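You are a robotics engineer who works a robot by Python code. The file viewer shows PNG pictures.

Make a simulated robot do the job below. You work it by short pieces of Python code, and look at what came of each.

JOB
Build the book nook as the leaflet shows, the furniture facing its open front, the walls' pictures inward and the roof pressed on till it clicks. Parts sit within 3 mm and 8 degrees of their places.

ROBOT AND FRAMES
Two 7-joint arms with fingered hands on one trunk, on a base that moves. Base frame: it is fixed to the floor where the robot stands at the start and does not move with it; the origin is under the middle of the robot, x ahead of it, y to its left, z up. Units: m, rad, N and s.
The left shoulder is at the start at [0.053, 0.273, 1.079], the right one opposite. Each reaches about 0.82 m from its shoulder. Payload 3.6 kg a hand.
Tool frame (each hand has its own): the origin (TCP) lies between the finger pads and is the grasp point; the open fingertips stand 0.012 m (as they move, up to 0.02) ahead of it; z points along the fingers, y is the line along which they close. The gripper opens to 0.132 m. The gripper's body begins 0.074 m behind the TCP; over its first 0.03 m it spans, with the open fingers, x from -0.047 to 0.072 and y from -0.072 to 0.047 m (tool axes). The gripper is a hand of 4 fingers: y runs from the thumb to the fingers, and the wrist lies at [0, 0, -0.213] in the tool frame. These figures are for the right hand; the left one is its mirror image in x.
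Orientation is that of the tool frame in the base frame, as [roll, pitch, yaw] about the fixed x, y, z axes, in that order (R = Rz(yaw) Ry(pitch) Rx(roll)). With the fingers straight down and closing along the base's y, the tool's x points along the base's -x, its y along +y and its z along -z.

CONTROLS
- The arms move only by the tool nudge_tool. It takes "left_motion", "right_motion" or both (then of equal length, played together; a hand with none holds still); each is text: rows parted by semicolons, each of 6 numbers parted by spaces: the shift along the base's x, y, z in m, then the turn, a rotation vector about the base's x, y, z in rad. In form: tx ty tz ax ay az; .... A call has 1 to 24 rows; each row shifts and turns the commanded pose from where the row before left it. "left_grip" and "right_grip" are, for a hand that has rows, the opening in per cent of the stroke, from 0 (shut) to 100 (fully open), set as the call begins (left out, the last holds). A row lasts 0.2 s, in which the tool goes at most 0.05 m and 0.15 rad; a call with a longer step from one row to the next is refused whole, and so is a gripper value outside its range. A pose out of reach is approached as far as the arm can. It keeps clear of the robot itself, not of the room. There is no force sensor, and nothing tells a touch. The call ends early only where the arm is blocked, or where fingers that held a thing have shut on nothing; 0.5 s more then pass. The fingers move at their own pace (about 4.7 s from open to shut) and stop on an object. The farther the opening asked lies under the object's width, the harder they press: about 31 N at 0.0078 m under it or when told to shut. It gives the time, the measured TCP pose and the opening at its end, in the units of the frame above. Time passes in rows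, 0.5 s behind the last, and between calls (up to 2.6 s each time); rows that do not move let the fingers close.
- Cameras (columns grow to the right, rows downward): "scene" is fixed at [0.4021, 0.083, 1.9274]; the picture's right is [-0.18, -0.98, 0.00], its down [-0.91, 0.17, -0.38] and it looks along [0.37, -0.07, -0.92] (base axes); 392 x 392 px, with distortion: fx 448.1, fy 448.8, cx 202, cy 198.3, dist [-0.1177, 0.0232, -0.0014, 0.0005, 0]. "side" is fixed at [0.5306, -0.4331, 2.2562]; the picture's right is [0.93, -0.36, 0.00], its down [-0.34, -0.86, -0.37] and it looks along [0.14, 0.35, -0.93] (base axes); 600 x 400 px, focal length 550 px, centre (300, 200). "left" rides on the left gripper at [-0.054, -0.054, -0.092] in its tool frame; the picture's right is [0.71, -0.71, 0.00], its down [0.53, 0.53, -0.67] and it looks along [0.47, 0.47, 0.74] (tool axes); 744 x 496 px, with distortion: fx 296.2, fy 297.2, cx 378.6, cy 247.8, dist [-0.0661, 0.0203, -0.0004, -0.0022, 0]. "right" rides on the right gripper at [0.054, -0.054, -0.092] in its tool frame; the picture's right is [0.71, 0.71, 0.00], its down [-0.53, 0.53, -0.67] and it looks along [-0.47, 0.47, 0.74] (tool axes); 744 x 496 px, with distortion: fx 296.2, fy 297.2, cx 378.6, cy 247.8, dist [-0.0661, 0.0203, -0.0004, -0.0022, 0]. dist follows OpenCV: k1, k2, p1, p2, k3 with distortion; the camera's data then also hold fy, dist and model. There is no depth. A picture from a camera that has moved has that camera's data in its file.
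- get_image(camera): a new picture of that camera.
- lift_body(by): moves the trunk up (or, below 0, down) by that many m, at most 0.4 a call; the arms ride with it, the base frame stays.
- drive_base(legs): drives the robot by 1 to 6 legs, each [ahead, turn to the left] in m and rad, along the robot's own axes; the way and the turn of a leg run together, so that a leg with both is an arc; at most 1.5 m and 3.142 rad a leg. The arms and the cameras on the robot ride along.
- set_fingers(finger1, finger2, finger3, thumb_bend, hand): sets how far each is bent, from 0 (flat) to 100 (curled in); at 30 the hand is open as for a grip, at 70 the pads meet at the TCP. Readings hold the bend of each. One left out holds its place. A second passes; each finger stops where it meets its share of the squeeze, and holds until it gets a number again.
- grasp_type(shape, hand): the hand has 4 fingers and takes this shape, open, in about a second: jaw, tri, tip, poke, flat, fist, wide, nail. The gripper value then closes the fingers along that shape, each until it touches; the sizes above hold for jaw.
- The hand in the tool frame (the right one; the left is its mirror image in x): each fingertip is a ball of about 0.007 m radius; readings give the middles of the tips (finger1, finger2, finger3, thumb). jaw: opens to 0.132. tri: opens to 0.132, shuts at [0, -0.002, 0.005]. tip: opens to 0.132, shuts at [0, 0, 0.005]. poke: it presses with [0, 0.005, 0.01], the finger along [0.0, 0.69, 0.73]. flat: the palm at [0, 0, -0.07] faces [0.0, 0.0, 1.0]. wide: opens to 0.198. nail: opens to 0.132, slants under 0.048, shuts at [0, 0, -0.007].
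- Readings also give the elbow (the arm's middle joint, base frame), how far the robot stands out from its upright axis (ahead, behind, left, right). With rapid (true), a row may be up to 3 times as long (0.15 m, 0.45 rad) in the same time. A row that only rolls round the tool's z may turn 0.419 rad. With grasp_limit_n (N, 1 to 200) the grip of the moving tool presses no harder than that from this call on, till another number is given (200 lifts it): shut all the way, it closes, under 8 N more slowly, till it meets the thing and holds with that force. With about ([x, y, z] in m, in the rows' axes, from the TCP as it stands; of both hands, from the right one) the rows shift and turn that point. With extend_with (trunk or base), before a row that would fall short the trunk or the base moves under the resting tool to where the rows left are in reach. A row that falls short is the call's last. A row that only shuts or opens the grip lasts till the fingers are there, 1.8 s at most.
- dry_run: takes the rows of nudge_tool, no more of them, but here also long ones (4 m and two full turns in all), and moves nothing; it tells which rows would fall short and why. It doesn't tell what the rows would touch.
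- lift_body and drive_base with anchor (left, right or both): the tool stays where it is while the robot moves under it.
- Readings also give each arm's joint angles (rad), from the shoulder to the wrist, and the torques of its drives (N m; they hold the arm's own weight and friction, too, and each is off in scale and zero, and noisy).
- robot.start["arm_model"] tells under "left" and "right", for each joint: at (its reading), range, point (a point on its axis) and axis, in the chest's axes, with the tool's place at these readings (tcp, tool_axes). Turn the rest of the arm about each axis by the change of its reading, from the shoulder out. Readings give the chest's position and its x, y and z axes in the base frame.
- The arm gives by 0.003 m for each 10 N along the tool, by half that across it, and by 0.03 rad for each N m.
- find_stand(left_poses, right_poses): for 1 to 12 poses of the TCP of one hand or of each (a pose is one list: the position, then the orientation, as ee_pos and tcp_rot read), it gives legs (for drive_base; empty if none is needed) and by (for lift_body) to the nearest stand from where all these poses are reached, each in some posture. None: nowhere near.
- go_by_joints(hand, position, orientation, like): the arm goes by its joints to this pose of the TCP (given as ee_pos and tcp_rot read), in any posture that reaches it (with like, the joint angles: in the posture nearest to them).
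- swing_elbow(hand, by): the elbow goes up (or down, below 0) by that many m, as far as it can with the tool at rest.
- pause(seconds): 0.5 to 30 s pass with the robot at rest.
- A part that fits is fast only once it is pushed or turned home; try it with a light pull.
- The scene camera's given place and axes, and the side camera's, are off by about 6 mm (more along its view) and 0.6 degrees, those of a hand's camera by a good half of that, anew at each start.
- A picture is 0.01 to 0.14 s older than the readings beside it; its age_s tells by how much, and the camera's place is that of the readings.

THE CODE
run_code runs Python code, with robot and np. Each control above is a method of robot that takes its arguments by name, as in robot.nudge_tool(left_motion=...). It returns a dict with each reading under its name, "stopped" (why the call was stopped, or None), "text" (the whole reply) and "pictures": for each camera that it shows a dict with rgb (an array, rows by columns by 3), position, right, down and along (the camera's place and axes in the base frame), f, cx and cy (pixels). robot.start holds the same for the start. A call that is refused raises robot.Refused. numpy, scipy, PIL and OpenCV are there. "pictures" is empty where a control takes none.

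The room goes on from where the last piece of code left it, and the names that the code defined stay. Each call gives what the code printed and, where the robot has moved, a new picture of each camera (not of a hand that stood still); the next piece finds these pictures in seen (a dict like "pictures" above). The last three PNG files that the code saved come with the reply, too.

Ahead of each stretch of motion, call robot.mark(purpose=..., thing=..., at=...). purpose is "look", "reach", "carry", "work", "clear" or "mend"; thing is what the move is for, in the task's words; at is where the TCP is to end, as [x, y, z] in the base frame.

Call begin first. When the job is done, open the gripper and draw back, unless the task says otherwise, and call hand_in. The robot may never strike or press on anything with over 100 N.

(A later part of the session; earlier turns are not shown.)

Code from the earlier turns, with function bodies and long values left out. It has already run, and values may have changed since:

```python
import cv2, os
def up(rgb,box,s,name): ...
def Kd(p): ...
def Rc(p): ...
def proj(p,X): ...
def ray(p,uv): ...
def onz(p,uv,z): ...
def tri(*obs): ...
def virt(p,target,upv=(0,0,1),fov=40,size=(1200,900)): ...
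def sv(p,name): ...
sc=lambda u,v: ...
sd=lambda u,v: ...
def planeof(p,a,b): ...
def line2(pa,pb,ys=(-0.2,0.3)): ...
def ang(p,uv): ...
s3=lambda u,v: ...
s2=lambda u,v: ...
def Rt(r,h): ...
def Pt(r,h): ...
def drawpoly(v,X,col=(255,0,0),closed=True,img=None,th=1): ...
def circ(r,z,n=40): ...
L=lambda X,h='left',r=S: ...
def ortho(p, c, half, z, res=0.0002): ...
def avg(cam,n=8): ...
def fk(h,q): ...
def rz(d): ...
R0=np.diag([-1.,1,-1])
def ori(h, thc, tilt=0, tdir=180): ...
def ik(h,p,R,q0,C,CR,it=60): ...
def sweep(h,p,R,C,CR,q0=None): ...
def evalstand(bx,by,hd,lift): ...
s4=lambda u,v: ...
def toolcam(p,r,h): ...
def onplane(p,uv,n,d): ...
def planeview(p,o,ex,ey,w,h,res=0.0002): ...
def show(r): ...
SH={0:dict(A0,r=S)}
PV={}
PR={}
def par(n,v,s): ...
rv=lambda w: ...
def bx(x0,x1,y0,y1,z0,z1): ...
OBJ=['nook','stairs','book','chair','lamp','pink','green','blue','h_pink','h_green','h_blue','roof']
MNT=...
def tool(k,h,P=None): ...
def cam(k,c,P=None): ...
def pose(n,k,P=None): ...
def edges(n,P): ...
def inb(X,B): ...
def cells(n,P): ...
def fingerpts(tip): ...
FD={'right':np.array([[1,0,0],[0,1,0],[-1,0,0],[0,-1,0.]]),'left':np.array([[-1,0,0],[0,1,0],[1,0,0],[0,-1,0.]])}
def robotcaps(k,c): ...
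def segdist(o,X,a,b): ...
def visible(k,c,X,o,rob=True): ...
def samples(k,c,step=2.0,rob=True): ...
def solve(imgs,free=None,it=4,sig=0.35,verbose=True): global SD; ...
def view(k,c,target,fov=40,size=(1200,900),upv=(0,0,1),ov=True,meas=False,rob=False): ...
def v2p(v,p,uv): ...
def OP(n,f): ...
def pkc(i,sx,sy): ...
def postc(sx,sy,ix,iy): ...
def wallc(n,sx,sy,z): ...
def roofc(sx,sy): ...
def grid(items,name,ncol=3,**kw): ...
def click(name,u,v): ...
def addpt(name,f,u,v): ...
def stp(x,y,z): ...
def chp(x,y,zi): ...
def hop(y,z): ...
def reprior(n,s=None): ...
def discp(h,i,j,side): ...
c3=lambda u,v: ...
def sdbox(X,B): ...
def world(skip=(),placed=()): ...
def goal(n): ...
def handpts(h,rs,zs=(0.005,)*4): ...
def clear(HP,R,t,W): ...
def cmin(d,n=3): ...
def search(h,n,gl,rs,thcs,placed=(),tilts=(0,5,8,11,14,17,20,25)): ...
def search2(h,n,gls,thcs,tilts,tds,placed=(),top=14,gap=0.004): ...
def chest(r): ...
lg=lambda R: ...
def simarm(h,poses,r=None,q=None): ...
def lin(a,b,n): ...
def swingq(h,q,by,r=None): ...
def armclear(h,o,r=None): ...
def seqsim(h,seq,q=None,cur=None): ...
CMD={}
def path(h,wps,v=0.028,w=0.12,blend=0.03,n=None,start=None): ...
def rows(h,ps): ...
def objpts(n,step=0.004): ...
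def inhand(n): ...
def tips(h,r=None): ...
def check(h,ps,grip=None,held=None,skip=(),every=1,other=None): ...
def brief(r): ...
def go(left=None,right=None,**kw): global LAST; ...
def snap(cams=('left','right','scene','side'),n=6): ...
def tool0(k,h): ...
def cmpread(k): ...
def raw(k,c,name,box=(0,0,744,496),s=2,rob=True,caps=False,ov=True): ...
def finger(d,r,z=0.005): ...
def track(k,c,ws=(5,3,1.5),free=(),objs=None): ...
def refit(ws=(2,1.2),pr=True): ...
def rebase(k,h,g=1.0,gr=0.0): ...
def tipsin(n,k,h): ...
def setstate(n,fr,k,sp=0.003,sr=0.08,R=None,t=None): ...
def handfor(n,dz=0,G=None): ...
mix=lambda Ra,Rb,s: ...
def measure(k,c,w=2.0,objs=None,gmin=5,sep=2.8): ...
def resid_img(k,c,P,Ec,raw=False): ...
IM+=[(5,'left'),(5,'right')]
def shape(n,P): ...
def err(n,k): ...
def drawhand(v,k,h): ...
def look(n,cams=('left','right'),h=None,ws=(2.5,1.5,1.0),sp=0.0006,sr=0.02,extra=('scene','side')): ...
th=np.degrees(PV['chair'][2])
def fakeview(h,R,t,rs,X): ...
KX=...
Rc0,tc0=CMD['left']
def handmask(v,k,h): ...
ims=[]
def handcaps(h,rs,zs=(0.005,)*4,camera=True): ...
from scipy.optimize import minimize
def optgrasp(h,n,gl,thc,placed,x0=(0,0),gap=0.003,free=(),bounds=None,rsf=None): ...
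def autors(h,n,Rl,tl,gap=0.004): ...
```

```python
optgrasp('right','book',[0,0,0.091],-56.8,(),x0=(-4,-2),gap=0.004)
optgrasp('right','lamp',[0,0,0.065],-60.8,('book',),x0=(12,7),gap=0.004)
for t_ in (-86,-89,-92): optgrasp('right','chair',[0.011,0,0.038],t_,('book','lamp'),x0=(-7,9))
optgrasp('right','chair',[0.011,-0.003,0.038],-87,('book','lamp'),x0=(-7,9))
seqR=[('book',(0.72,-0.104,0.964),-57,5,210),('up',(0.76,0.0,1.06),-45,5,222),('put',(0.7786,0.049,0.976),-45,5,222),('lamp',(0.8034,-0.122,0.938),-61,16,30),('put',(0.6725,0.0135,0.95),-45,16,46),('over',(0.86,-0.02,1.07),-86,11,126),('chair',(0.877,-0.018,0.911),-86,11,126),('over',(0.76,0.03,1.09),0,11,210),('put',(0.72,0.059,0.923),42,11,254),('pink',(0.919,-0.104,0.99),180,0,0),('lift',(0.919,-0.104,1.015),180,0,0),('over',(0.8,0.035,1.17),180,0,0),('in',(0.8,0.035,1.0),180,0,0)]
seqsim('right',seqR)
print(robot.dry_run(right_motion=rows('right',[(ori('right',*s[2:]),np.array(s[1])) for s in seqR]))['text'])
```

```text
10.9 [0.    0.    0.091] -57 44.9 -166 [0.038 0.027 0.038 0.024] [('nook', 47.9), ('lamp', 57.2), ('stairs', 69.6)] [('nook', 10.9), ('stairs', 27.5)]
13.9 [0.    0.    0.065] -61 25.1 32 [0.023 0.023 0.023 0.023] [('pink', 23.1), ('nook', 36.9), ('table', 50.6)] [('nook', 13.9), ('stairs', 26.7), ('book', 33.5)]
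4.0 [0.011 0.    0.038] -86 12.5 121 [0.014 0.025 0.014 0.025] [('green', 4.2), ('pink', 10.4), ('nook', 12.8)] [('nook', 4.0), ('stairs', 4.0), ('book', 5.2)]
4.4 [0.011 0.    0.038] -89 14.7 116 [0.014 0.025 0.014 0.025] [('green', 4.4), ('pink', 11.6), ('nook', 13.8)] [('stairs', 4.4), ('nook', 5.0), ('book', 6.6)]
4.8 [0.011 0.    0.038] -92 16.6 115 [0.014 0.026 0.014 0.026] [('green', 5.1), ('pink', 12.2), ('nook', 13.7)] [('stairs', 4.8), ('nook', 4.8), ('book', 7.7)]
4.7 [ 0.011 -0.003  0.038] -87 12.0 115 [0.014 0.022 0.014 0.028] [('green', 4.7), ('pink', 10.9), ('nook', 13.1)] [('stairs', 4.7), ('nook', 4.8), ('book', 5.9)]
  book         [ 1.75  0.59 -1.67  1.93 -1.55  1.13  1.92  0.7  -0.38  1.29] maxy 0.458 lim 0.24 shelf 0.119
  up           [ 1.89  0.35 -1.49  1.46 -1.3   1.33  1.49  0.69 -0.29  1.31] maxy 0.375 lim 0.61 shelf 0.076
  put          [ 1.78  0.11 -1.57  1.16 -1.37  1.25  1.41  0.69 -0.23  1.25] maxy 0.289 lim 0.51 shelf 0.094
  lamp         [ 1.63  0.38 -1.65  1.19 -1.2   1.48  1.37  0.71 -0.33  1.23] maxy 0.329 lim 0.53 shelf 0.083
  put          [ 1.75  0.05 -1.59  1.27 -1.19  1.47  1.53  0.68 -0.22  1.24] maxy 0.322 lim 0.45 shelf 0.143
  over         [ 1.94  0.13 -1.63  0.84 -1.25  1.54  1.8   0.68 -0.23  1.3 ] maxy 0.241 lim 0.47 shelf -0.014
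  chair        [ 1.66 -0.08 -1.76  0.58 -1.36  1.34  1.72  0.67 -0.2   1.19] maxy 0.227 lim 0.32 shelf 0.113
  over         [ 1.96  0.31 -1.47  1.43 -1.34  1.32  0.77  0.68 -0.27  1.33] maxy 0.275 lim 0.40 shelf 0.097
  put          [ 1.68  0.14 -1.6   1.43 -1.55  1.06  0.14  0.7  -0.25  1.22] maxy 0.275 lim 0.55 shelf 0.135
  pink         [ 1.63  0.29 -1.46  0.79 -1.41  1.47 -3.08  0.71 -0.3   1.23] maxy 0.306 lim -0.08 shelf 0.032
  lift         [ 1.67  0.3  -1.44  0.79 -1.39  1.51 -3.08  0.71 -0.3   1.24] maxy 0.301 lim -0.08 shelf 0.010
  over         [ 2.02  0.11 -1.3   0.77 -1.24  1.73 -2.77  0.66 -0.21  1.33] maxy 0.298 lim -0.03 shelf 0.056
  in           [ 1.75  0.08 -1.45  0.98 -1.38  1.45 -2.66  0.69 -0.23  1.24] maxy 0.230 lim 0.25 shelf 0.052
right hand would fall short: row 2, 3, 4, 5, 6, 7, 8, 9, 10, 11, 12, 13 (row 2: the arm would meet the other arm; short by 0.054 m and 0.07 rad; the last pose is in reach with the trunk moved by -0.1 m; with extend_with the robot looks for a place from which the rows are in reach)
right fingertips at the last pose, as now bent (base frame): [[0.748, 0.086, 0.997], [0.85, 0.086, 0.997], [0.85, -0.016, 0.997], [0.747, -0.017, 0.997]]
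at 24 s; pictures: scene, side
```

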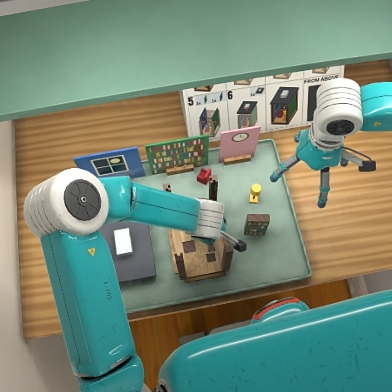

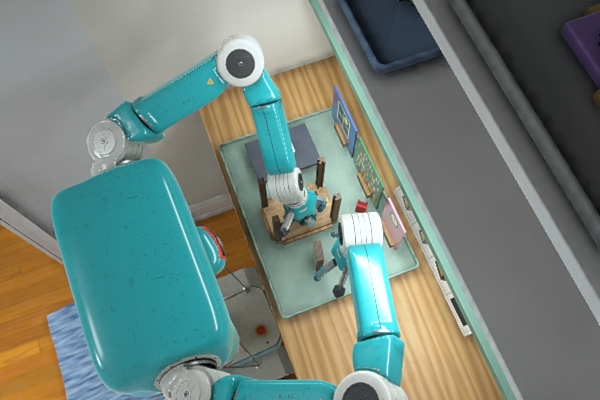

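```python
def coarse(h,R,t,el,r=0.05):
    d=MNT[h][0]*[1,1,0]; d=d/np.linalg.norm(d)
    X=np.r_[np.array([[0,0,-0.03],[0,0,-0.09],[0,0,-0.15],d*0.085+[0,0,-0.105]])@R.T+t,np.linspace(t-0.213*R[:,2],el,8)]
    return X,np.r_[r+0.008,0.05,0.04,0.02,np.full(8,0.052)]
RK=[]
for p_,a_,el in [((0.7786,0.049,0.976),(-45,5,222),(.69,-.23,1.25)),((0.77,0.04,1.08),(-45,5,222),(.69,-.25,1.3)),((0.6725,0.0135,0.95),(-45,17,46),(.68,-.22,1.24)),((0.68,0.0135,1.02),(-45,17,46),(.68,-.22,1.27)),((0.877,-0.018,0.95),(-87,12,115),(.67,-.2,1.2)),((0.72,0.059,1.04),(42,12,245),(.7,-.25,1.28)),((0.8,0.035,1.17),(135,0,0),(.66,-.21,1.33)),((0.8,0.035,1.08),(135,0,0),(.66,-.21,1.29)),((0.8,0.035,1.0),(135,0,0),(.69,-.23,1.24))]:
    RK.append(coarse('right',ori('right',*a_),np.array(p_),np.array(el)))
RX=np.concatenate([a for a,b in RK]); RQ=np.concatenate([b for a,b in RK])
KX=np.array([goal(n)[1]+[0,0,0.006] for n in('book','lamp','chair')]+[postc(1,1,.5,1)(PV,None)+[0,0,.001],postc(1,-1,.5,1)(PV,None)+[0,0,.001]])
qup=simarm('left',lin(CMD['left'],(Rc0,tc0+[0,0,0.13]),5))[-1,:7]; rng=np.random.default_rng(0); out=[]
for i in range(2500):
    tp=rng.uniform([0.6,0.12,1.05],[0.8,0.3,1.28]); thc=rng.uniform(-215,-60); tl=rng.uniform(0,35); td=rng.uniform(120,300); Rp=ori('left',thc,tl,td)
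    X,Q=coarse('left',Rp,tp,np.array([0.55,0.35,1.43])); cl_=(np.linalg.norm(X[:,None]-RX,axis=2)-Q[:,None]-RQ).min()
    w_=tp-0.213*Rp[:,2]
    if cl_<0.05 or w_[1]>0.2 or w_[0]<0.58 or w_[0]>0.78: continue
    a,b,u=fakeview('left',Rp,tp,[0.03]*4,KX)
    if (a&b).sum()<4: continue
    o=simarm('left',lin((Rc0,tc0+[0,0,0.13]),(Rp,tp),6),q=qup)
    if len(o)<6 or o[:,8].max()>0.365 or o[-1,3]>2.45 or o[-1,6]<-2.9 or o[-1,5]>1.95: continue
    out.append(((a&b).sum(),round(cl_,3),tp.round(3),round(thc),round(tl),round(td),round(o[:,8].max(),3),(a&b).astype(int),u.astype(int).tolist()))
for o in sorted(out,key=lambda a:(-a[0],a[2][2]))[:14]: print(*o)
```

```text
at 24 s; pictures: none, as the robot has not moved
```

```python
out=[]; cnt=np.zeros(4)
for i in range(2500):
    w_=rng.uniform([0.55,0.08,1.25],[0.8,0.22,1.52]); thc=rng.uniform(-215,-90); tl=rng.uniform(0,40); td=rng.uniform(100,300); Rp=ori('left',thc,tl,td); tp=w_+0.213*Rp[:,2]
    X,Q=coarse('left',Rp,tp,np.array([0.55,0.35,1.43])); cl_=(np.linalg.norm(X[:,None]-RX,axis=2)-Q[:,None]-RQ).min()
    if cl_<0.04 or tp[2]<1.07: continue
    a,b,u=fakeview('left',Rp,tp,[0.03]*4,KX)
    if (a&b).sum()<3: continue
    o=simarm('left',lin((Rc0,tc0+[0,0,0.13]),(Rp,tp),6),q=qup)
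    if len(o)<6 or o[-1,3]>2.48 or o[-1,6]<-2.9 or o[-1,5]>1.95: continue
    out.append((round(o[:,8].max(),3),(a&b).sum(),round(cl_,3),tp.round(3),w_.round(3),round(thc),round(tl),round(td),(a&b).astype(int)))
for nv in (3,4,5):
    for o in sorted([o for o in out if o[1]==nv],key=lambda a:a[0])[:8]: print(*o)
```

```text
0.355 3 0.049 [0.576 0.126 1.188] [0.581 0.089 1.398] -113 10 276 [1 0 1 1 0]
0.362 3 0.06 [0.591 0.185 1.206] [0.622 0.099 1.398] -169 26 290 [1 1 0 0 1]
0.369 3 0.043 [0.635 0.14  1.286] [0.551 0.093 1.476] -179 27 209 [1 0 0 1 1]
0.369 3 0.04 [0.679 0.247 1.2  ] [0.702 0.141 1.383] -176 31 282 [1 0 1 1 0]
0.371 3 0.046 [0.578 0.116 1.222] [0.568 0.091 1.434] -183 7 249 [0 1 1 0 1]
0.372 3 0.05 [0.746 0.222 1.286] [0.738 0.186 1.496] -163 10 258 [1 0 0 1 1]
0.377 3 0.07 [0.613 0.144 1.314] [0.556 0.109 1.516] -156 18 212 [1 0 0 1 1]
0.377 3 0.043 [0.636 0.239 1.138] [0.643 0.134 1.323] -184 29 274 [1 0 1 0 1]
0.363 4 0.041 [0.602 0.084 1.306] [0.568 0.098 1.515] -93 10 157 [1 1 1 1 0]
0.364 4 0.057 [0.614 0.222 1.137] [0.593 0.115 1.32 ] -187 31 259 [1 1 1 0 1]
0.365 4 0.06 [0.577 0.112 1.292] [0.572 0.09  1.503] -176 6 256 [0 1 1 1 1]
0.377 4 0.045 [0.61  0.138 1.265] [0.599 0.115 1.477] -131 7 243 [1 0 1 1 1]
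0.383 4 0.073 [0.611 0.167 1.292] [0.577 0.12  1.496] -154 16 235 [1 0 1 1 1]
0.383 4 0.043 [0.57  0.089 1.204] [0.552 0.105 1.416] -132 7 138 [1 1 1 0 1]
0.384 4 0.05 [0.586 0.127 1.247] [0.588 0.119 1.46 ] -118 2 283 [1 0 1 1 1]
0.388 4 0.04 [0.634 0.161 1.261] [0.621 0.133 1.472] -157 8 245 [1 1 1 0 1]
0.373 5 0.056 [0.627 0.227 1.192] [0.656 0.124 1.376] -178 30 286 [1 1 1 1 1]
0.381 5 0.056 [0.568 0.111 1.256] [0.568 0.109 1.469] -118 1 252 [1 1 1 1 1]
0.4 5 0.041 [0.6   0.103 1.284] [0.589 0.142 1.493] -110 11 106 [1 1 1 1 1]
0.403 5 0.049 [0.563 0.087 1.202] [0.552 0.122 1.412] -167 10 106 [1 1 1 1 1]
0.414 5 0.046 [0.626 0.115 1.305] [0.594 0.163 1.51 ] -181 16 124 [1 1 1 1 1]
0.423 5 0.056 [0.592 0.157 1.168] [0.58 0.16 1.38] -131 3 165 [1 1 1 1 1]
0.424 5 0.054 [0.593 0.107 1.289] [0.566 0.17  1.491] -95 19 113 [1 1 1 1 1]
0.433 5 0.062 [0.636 0.14  1.317] [0.61  0.211 1.516] -122 21 110 [1 1 1 1 1]
at 24 s; pictures: none, as the robot has not moved
```

```python
Rp=ori('left',-184,30,268); tp=np.array([0.618,0.22,1.155]); print(fakeview('left',Rp,tp,[0.03]*4,KX))
hold=lambda h,n,p=None:[CMD[h] if p is None else p]*n
pl=hold('left',3)+path('left',[(Rc0,tc0+[0,0,0.05]),(Rc0,tc0+[-0.005,0.01,0.13]),(mix(Rc0,Rp,0.3),(0.71,0.09,1.11)),(Rp,tp)],v=0.026,w=0.1,blend=0.02)
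Ro,to=pose('book',None); Rg=ori('right',-45+np.degrees(PV['book'][2]),7,225); tg=to+Ro@[0,0,0.0905]-Rg[:,2]*0.005
Rn,tn=goal('book'); R2=Rn@Ro.T@Rg; t2=tn+[0,0,0.0905]-R2[:,2]*0.005
for r_ in (0.032,0.038,0.042): print(cmin(clear(handpts('right',[r_]*4),R2,t2,world(('book',)))))
pr=path('right',[(Rg,tg+[0,0,0.045])],v=0.016)
pr=hold('right',len(pl)-len(pr))+pr; print(len(pl))
check('left',pl,grip=35,other=pr); check('right',pr,grip=50,other=pl,every=3)
print(robot.dry_run(left_motion=rows('left',pl),right_motion=rows('right',pr))['text'])
```

```text
(array([ True,  True,  True, False,  True]), array([ True,  True,  True,  True,  True]), array([[155.0582, 269.4497],
       [ 49.0371, 207.6759],
       [127.8718, 220.6804],
       [201.9885, 377.5374],
       [ 98.1556, 428.2305]]))
[('nook', 6.8), ('stairs', 30.7), ('green', 80.6)]
[('nook', 6.8), ('stairs', 30.3), ('green', 77.7)]
[('nook', 6.8), ('stairs', 30.0), ('green', 76.1)]
22
0 [0.739 0.009 0.919] el [0.668 0.23  1.329] [('stairs', 0.2), ('nook', 5.0), ('table', 31.4)] 
1 [0.739 0.009 0.919] el [0.668 0.23  1.329] [('stairs', 2.2), ('nook', 5.0), ('table', 31.4)] 
2 [0.739 0.009 0.919] el [0.668 0.23  1.329] [('stairs', 2.2), ('nook', 5.0), ('table', 31.4)] 
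3 [0.739 0.009 0.928] el [0.666 0.232 1.336] [('nook', 5.0), ('stairs', 5.9), ('book', 35.9)] 
4 [0.739 0.009 0.948] el [0.659 0.236 1.35 ] [('nook', 5.0), ('stairs', 10.9), ('book', 37.5)] 
5 [0.739 0.01  0.972] el [0.65  0.243 1.368] [('nook', 10.2), ('stairs', 25.7), ('book', 44.3)] 
6 [0.737 0.012 0.997] el [0.64  0.251 1.383] [('nook', 19.0), ('stairs', 48.7), ('book', 57.6)] 
7 [0.736 0.015 1.022] el [0.63  0.261 1.397] [('nook', 22.4), ('stairs', 73.0), ('book', 75.3)] 
8 [0.733 0.021 1.045] el [0.619 0.271 1.409] [('nook', 31.7), ('book', 94.2), ('stairs', 97.0)] 
9 [0.728 0.035 1.063] el [0.609 0.284 1.416] [('nook', 49.0), ('arm', 100.3), ('stairs', 115.1)] 
10 [0.722 0.053 1.079] el [0.599 0.298 1.422] [('nook', 44.4), ('arm', 108.4), ('shelf', 127.1)] 
11 [0.716 0.072 1.094] el [0.589 0.31  1.427] [('nook', 46.8), ('arm', 119.8), ('shelf', 126.9)] 
12 [0.709 0.09  1.108] el [0.58  0.32  1.431] [('nook', 55.2), ('shelf', 128.4), ('arm', 134.4)] 
13 [0.699 0.106 1.116] el [0.573 0.327 1.433] [('nook', 63.7), ('shelf', 133.3), ('fore', 145.1)] 
14 [0.687 0.122 1.121] el [0.567 0.333 1.436] [('nook', 61.7), ('shelf', 139.8), ('fore', 151.7)] 
15 [0.676 0.138 1.127] el [0.561 0.338 1.438] [('nook', 65.1), ('shelf', 147.2), ('arm', 154.4)] 
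16 [0.665 0.154 1.132] el [0.554 0.344 1.44 ] [('nook', 75.0), ('shelf', 155.3), ('arm', 157.3)] 
17 [0.654 0.17  1.138] el [0.547 0.349 1.442] [('nook', 88.2), ('arm', 161.1), ('shelf', 164.1)] 
18 [0.642 0.186 1.143] el [0.541 0.355 1.443] [('nook', 103.7), ('arm', 165.8), ('shelf', 173.8)] 
19 [0.631 0.202 1.149] el [0.533 0.36  1.445] [('nook', 118.1), ('arm', 171.4), ('shelf', 184.3)] 
20 [0.622 0.214 1.153] el [0.528 0.365 1.445] [('nook', 126.5), ('arm', 176.3), ('shelf', 193.0)] 
21 [0.618 0.22  1.155] el [0.525 0.368 1.445] [('nook', 131.0), ('arm', 179.0), ('shelf', 197.5)] 
q [ 2.39  1.16 -1.92  2.37 -1.09  1.64 -2.65] q7 range -2.65 -1.23 q6 max 1.64 q3 min -2.07
0 [ 0.745 -0.195  1.129] el [ 0.643 -0.463  1.382] [('shelf', 68.6), ('fore', 80.6), ('arm', 106.0)] 
3 [ 0.745 -0.195  1.129] el [ 0.643 -0.463  1.382] [('shelf', 68.6), ('fore', 80.6), ('arm', 109.5)] 
6 [ 0.745 -0.195  1.129] el [ 0.643 -0.463  1.382] [('shelf', 68.6), ('fore', 80.6), ('arm', 113.0)] 
9 [ 0.744 -0.192  1.125] el [ 0.645 -0.461  1.38 ] [('shelf', 69.3), ('fore', 81.4), ('arm', 125.8)] 
12 [ 0.738 -0.17   1.095] el [ 0.66  -0.447  1.365] [('shelf', 78.8), ('fore', 90.9), ('book', 114.6)] 
15 [ 0.731 -0.146  1.063] el [ 0.675 -0.43   1.346] [('book', 82.2), ('nook', 89.1), ('shelf', 91.5)] 
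18 [ 0.725 -0.122  1.032] el [ 0.687 -0.412  1.325] [('book', 53.2), ('nook', 62.8), ('lamp', 86.0)] 
21 [ 0.72  -0.105  1.009] el [ 0.695 -0.399  1.309] [('book', 27.6), ('nook', 63.4), ('lamp', 65.6)] 
q [ 1.8   0.67 -1.6   1.98 -1.48  1.16  1.89] q7 range 1.89 2.82 q6 max 1.38 q3 min -1.62
every row is in reach
left fingertips at the last pose, as now bent (base frame): [[0.605, 0.214, 1.143], [0.638, 0.203, 1.139], [0.631, 0.233, 1.154], [0.598, 0.242, 1.161]]
right fingertips at the last pose, as now bent (base frame): [[0.705, -0.175, 0.998], [0.649, -0.09, 1.0], [0.734, -0.035, 1.013], [0.791, -0.12, 1.01]]
at 24 s; pictures: scene, side
```

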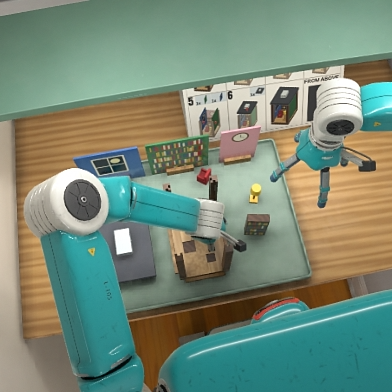

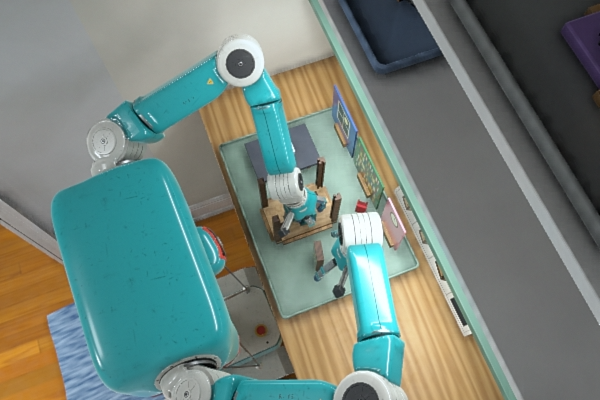

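```python
tp=np.array([0.62,0.21,1.155])
robot.mark(purpose="clear",thing="stairs",at=list(tp))
LAST=robot.set_fingers(finger1=56,finger3=56,hand='left'); brief(LAST)
pl=path('left',[(Rc0,tc0+[0,0,0.05]),(Rc0,tc0+[-0.005,0.01,0.125]),(mix(Rc0,Rp,0.3),(0.71,0.09,1.105)),(Rp,tp)],v=0.026,w=0.1,blend=0.02)
go(left=pl)
robot.mark(purpose="reach",thing="bookcase",at=list(tg))
rebase(7,'right',1,1)
pr=path('right',[(Rg,tg+[0,0,0.045]),(Rg,tg)],v=0.016,blend=0.02)
check('right',pr,grip=48,every=2)
go(right=pr,right_grip=48,grasp_limit_n=20)
k=look('stairs'); rebase(k,'right',0); print(tipsin('book',k,'right'))
raw(k,'right','a',caps=True); sv(view(k,'left',(0.73,0.03,0.94),50),'b.png')
```

```text
t 24.7 stopped: None chest z 1.1988
left pos [0.7383, 0.0087, 0.917] err mm [-0.7 -0.1 -1.9] rot [ 0.003 -0.006 -0.003] w 0.0263 bend [57.0, 56.0, 56.0, 56.0] tips r [0.0287 0.0299 0.0286 0.0295] z [0.0052 0.006  0.0053 0.0047] el [0.6689, 0.2289, 1.3309]
right pos [0.7434, -0.1955, 1.1289] err mm [-1.8 -0.1  0.3] rot [ 0.     0.001 -0.001] w 0.1317 bend [30.0, 30.0, 30.0, 30.0] tips r [0.0721 0.0712 0.0719 0.0726] z [0.0049 0.005  0.0044 0.0048] el [0.6421, -0.4615, 1.3836]
t 28.6 stopped: None chest z 1.1984
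left pos [0.6204, 0.2106, 1.1545] err mm [ 0.4  0.6 -0.5] rot [-0.004  0.003 -0.005] w 0.0271 bend [56.0, 56.0, 56.0, 56.0] tips r [0.0287 0.0299 0.03   0.0295] z [0.0052 0.006  0.0048 0.0047] el [0.5305, 0.3626, 1.447]
right pos [0.7432, -0.1955, 1.129] err mm [-2.  -0.1  0.4] rot [ 0.     0.001 -0.001] w 0.1317 bend [30.0, 30.0, 30.0, 30.0] tips r [0.0721 0.0712 0.0719 0.0726] z [0.0049 0.005  0.0044 0.0048] el [0.6421, -0.4615, 1.3836]
{"left joints allow a turn about the tool's z of": [0.349, -5.934]}
rebase right [ 0.2 -0.1 -0. ] [-0.0013 -0.0003 -0.0007]
0 [ 0.745 -0.192  1.125] el [ 0.645 -0.461  1.38 ] [('shelf', 69.2), ('fore', 81.2), ('nook', 129.5)] 
2 [ 0.741 -0.178  1.106] el [ 0.654 -0.452  1.37 ] [('shelf', 74.4), ('fore', 86.5), ('nook', 123.2)] 
4 [ 0.736 -0.162  1.085] el [ 0.665 -0.442  1.359] [('shelf', 83.0), ('fore', 95.1), ('nook', 103.0)] 
6 [ 0.732 -0.147  1.064] el [ 0.674 -0.431  1.346] [('nook', 83.4), ('book', 83.5), ('shelf', 91.3)] 
8 [ 0.727 -0.131  1.043] el [ 0.683 -0.419  1.332] [('nook', 63.6), ('book', 64.3), ('lamp', 98.0)] 
10 [ 0.723 -0.115  1.022] el [ 0.691 -0.407  1.318] [('book', 44.6), ('nook', 59.8), ('lamp', 75.5)] 
12 [ 0.72  -0.105  0.997] el [ 0.697 -0.397  1.302] [('book', 17.1), ('lamp', 55.7), ('nook', 63.2)] 
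14 [ 0.72  -0.105  0.97 ] el [ 0.701 -0.393  1.286] [('book', 6.5), ('lamp', 36.3), ('nook', 62.3)] 
15 [ 0.72  -0.105  0.964] el [ 0.702 -0.392  1.283] [('book', 6.4), ('lamp', 33.2), ('nook', 62.3)] 
q [ 1.73  0.62 -1.66  1.97 -1.59  1.1   1.93] q7 range 1.91 2.79 q6 max 1.38 q3 min -1.66
t 32.8 stopped: None chest z 1.1979
left pos [0.6206, 0.2103, 1.1544] err mm [ 0.6  0.3 -0.6] rot [-0.004  0.002 -0.003] w 0.0271 bend [56.0, 56.0, 56.0, 56.0] tips r [0.0287 0.0299 0.03   0.0295] z [0.0052 0.006  0.0048 0.0047] el [0.5305, 0.3626, 1.447]
right pos [0.7196, -0.1034, 0.9666] err mm [-0.4  1.3  2.9] rot [ 0.001  0.003 -0.001] w 0.0631 bend [51.0, 51.0, 51.0, 50.0] tips r [0.0378 0.0381 0.0386 0.0382] z [0.0043 0.0045 0.0048 0.0044] el [0.701, -0.3918, 1.2855]
{"right joints allow a turn about the tool's z of": [1.047, -4.887]}
shot 8
{(8, 'left'): (1150, 0.11), (8, 'right'): (1434, 0.15)}
moved in world [ 0.03 -0.24 -0.65] [-0.2   0.02 -0.7 ] sd [0.13 0.13 0.07 3.18 2.91 4.52]
stairs off goal mm [ 0.24  0.33 -0.87] rot deg [-0.05 -0.2  -0.76]
rebase right [-1.   0.1  2.6] [ 0.0001  0.0027 -0.0018]
[[-0.0011 -0.0377  0.0899]
 [-0.0391 -0.0001  0.0911]
 [-0.0014  0.0383  0.0972]
 [ 0.0371 -0.0001  0.0961]]
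at 33 s; pictures: scene, right, left, side, a.png, b.png
```

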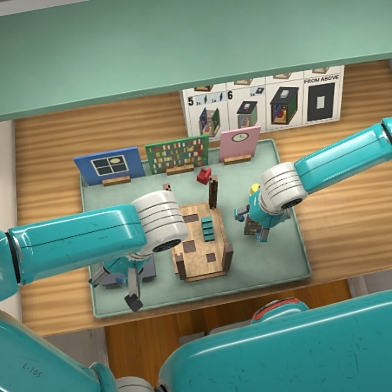

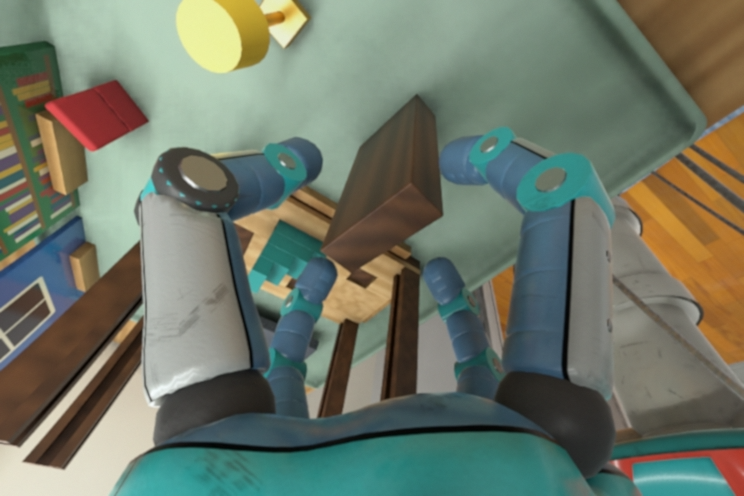

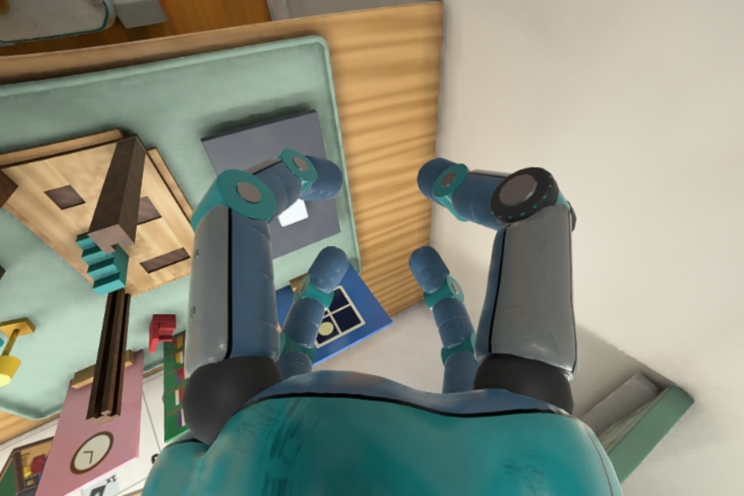

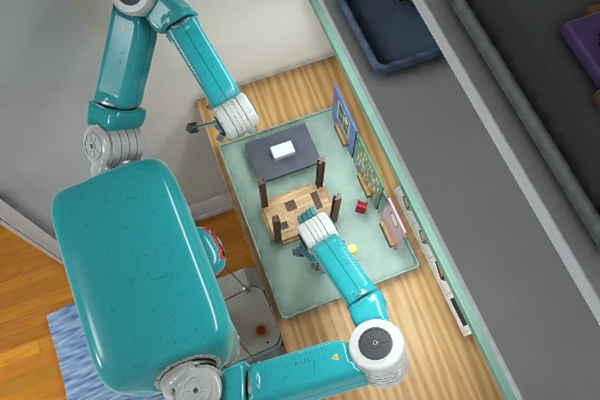

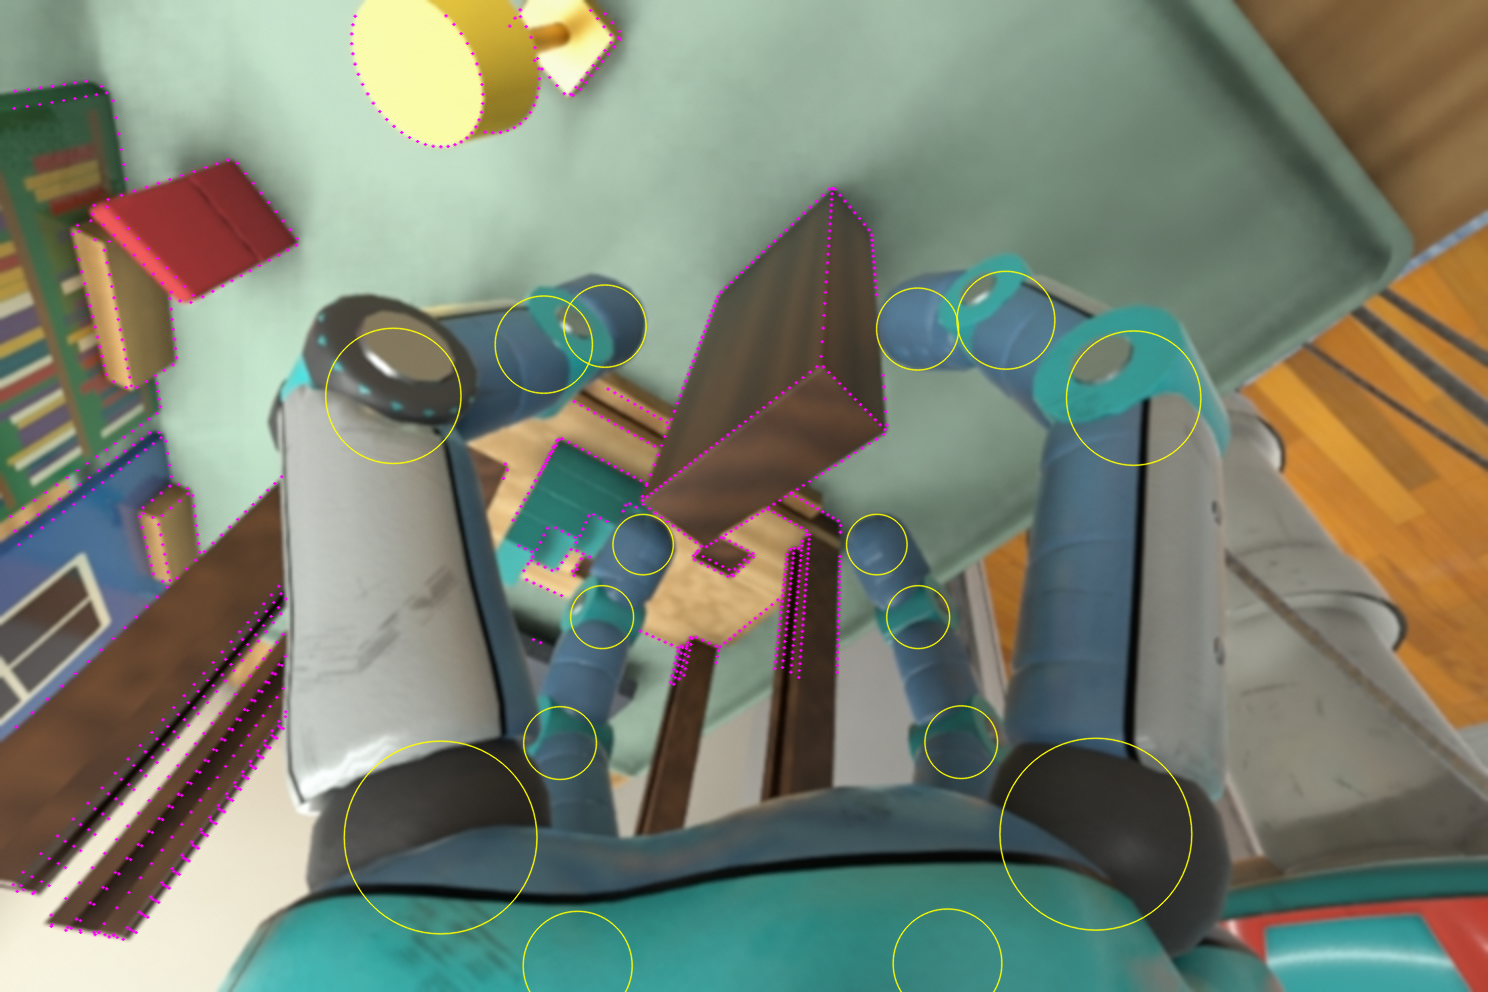

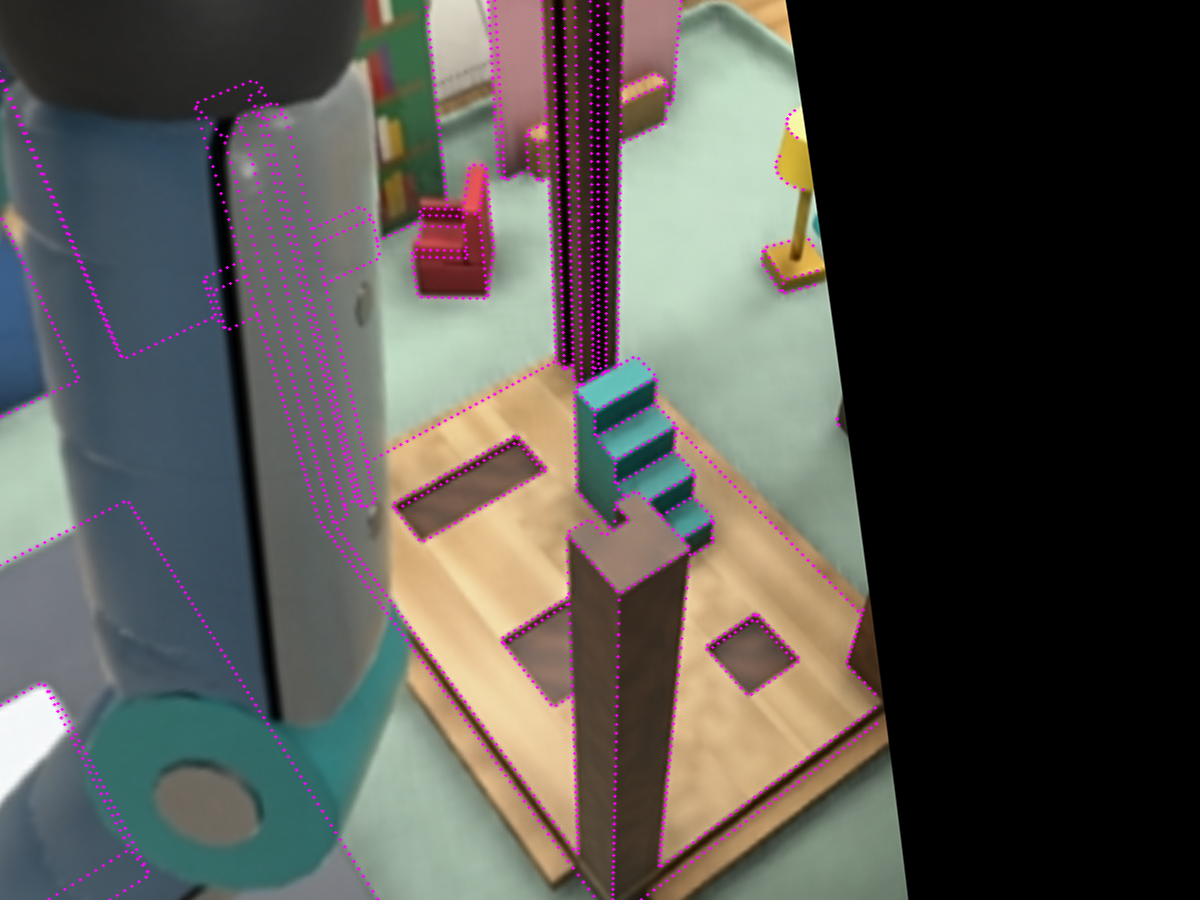

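```python
PV['nookd'][3]=0.005; reprior('nookd')
IM+=[(8,'left'),(8,'right')]; IM.remove((2,'right')); PV['chaird'][3:5]=[0.018,0.026]; reprior('chaird',[.0003,.0003,.003,.003,.003,.002,.002])
refit((2,1.2),pr=False)
for n in('zm','nook','nookd','book','chair','chaird','lamp','m_right','m_left','walld'): print(n,PV[n])
err('stairs',8); rebase(8,'right',1,1)
Ro,to=pose('book',None); Rg=ori('right',-45+np.degrees(PV['book'][2]),7,225); tg=to+Ro@[0,0,0.091]-Rg[:,2]*0.005
go(right=lin(CMD['right'],(Rg,tg),1)+hold('right',9,(Rg,tg)),right_grip=0)
setstate('book','right',8); 
k=snap(); track(k,'right',(4,2,1.2),objs=[o for o in OBJ if o!='book']); nm=setstate('book','right',k,R=Ro,t=to); track(k,'right',(5,3,1.5,1),free=[nm]); print(PV[nm]-PR[nm][0]); print(tipsin('book',k,'right'))
raw(k,'right','a',box=(150,50,600,380),s=3)
up(SH[8]['left']['rgb'],(560,350,744,496),6,'b.png')
grid([(8,'left',pose('chair',8)[1]+[0,0,.02],0.035),(8,'right',pose('chair',8)[1]+[0,0,.02],0.035)],'c',ncol=2,size=(700,700),ov=True)
```

```text
{(0, 'scene'): (659, 0.12), (0, 'side'): (406, 0.1), (0, 'right'): (346, 0.08), (1, 'left'): (1038, 0.1), (1, 'right'): (836, 0.09), (2, 'left'): (1032, 0.23), (3, 'left'): (763, 0.18), (5, 'left'): (1934, 0.11), (5, 'right'): (807, 0.09), (8, 'left'): (1145, 0.1), (8, 'right'): (1445, 0.1)}
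zm [0.8688]
nook [0.7226 0.0355 0.0001]
nookd [0.0861 0.059  0.0159 0.005  0.1601 0.0161 0.0059 0.0046 0.0081]
book [ 0.7206 -0.1042 -0.2106]
chair [ 0.8842 -0.0102  4.0376]
chaird [0.0137 0.0138 0.0449 0.0173 0.026  0.0065 0.003 ]
lamp [ 0.8034 -0.1218 -0.2666]
m_right [-0.0012  0.0024  0.004   0.0025  0.0039 -0.0008]
m_left [-0.0002  0.0017 -0.0027 -0.0053  0.     -0.0035]
walld [0.0024 0.0467 0.0736 0.1586]
stairs off goal mm [0.25 0.32 0.16] rot deg [-0.01 -0.17 -0.71]
rebase right [-0.9  0.3  2.3] [ 0.0009  0.0028 -0.0015]
t 35.2 stopped: None chest z 1.1979
left pos [0.6207, 0.2102, 1.1544] err mm [ 0.7  0.2 -0.6] rot [-0.004  0.002 -0.003] w 0.0271 bend [56.0, 56.0, 56.0, 56.0] tips r [0.0287 0.0299 0.03   0.0295] z [0.0052 0.006  0.0048 0.0047] el [0.5305, 0.3626, 1.447]
right pos [0.72, -0.1048, 0.964] err mm [-0.1 -0.1 -0.7] rot [0.    0.003 0.003] w 0.0257 bend [57.0, 66.0, 57.0, 66.0] tips r [0.0288 0.0129 0.0282 0.012 ] z [0.0038 0.0049 0.0044 0.0041] el [0.701, -0.3931, 1.2827]
{"right joints allow a turn about the tool's z of": [1.047, -4.887]}
shot 9
[-0.0009 -0.0024 -0.0007  0.0344 -0.0079 -0.0086]
[[ 0.0013 -0.0285  0.0879]
 [-0.0117  0.0002  0.0892]
 [ 0.002   0.0283  0.0927]
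 [ 0.0132  0.0002  0.0907]]
at 35 s; pictures: scene, right, side, a.png, b.png, c.png
```

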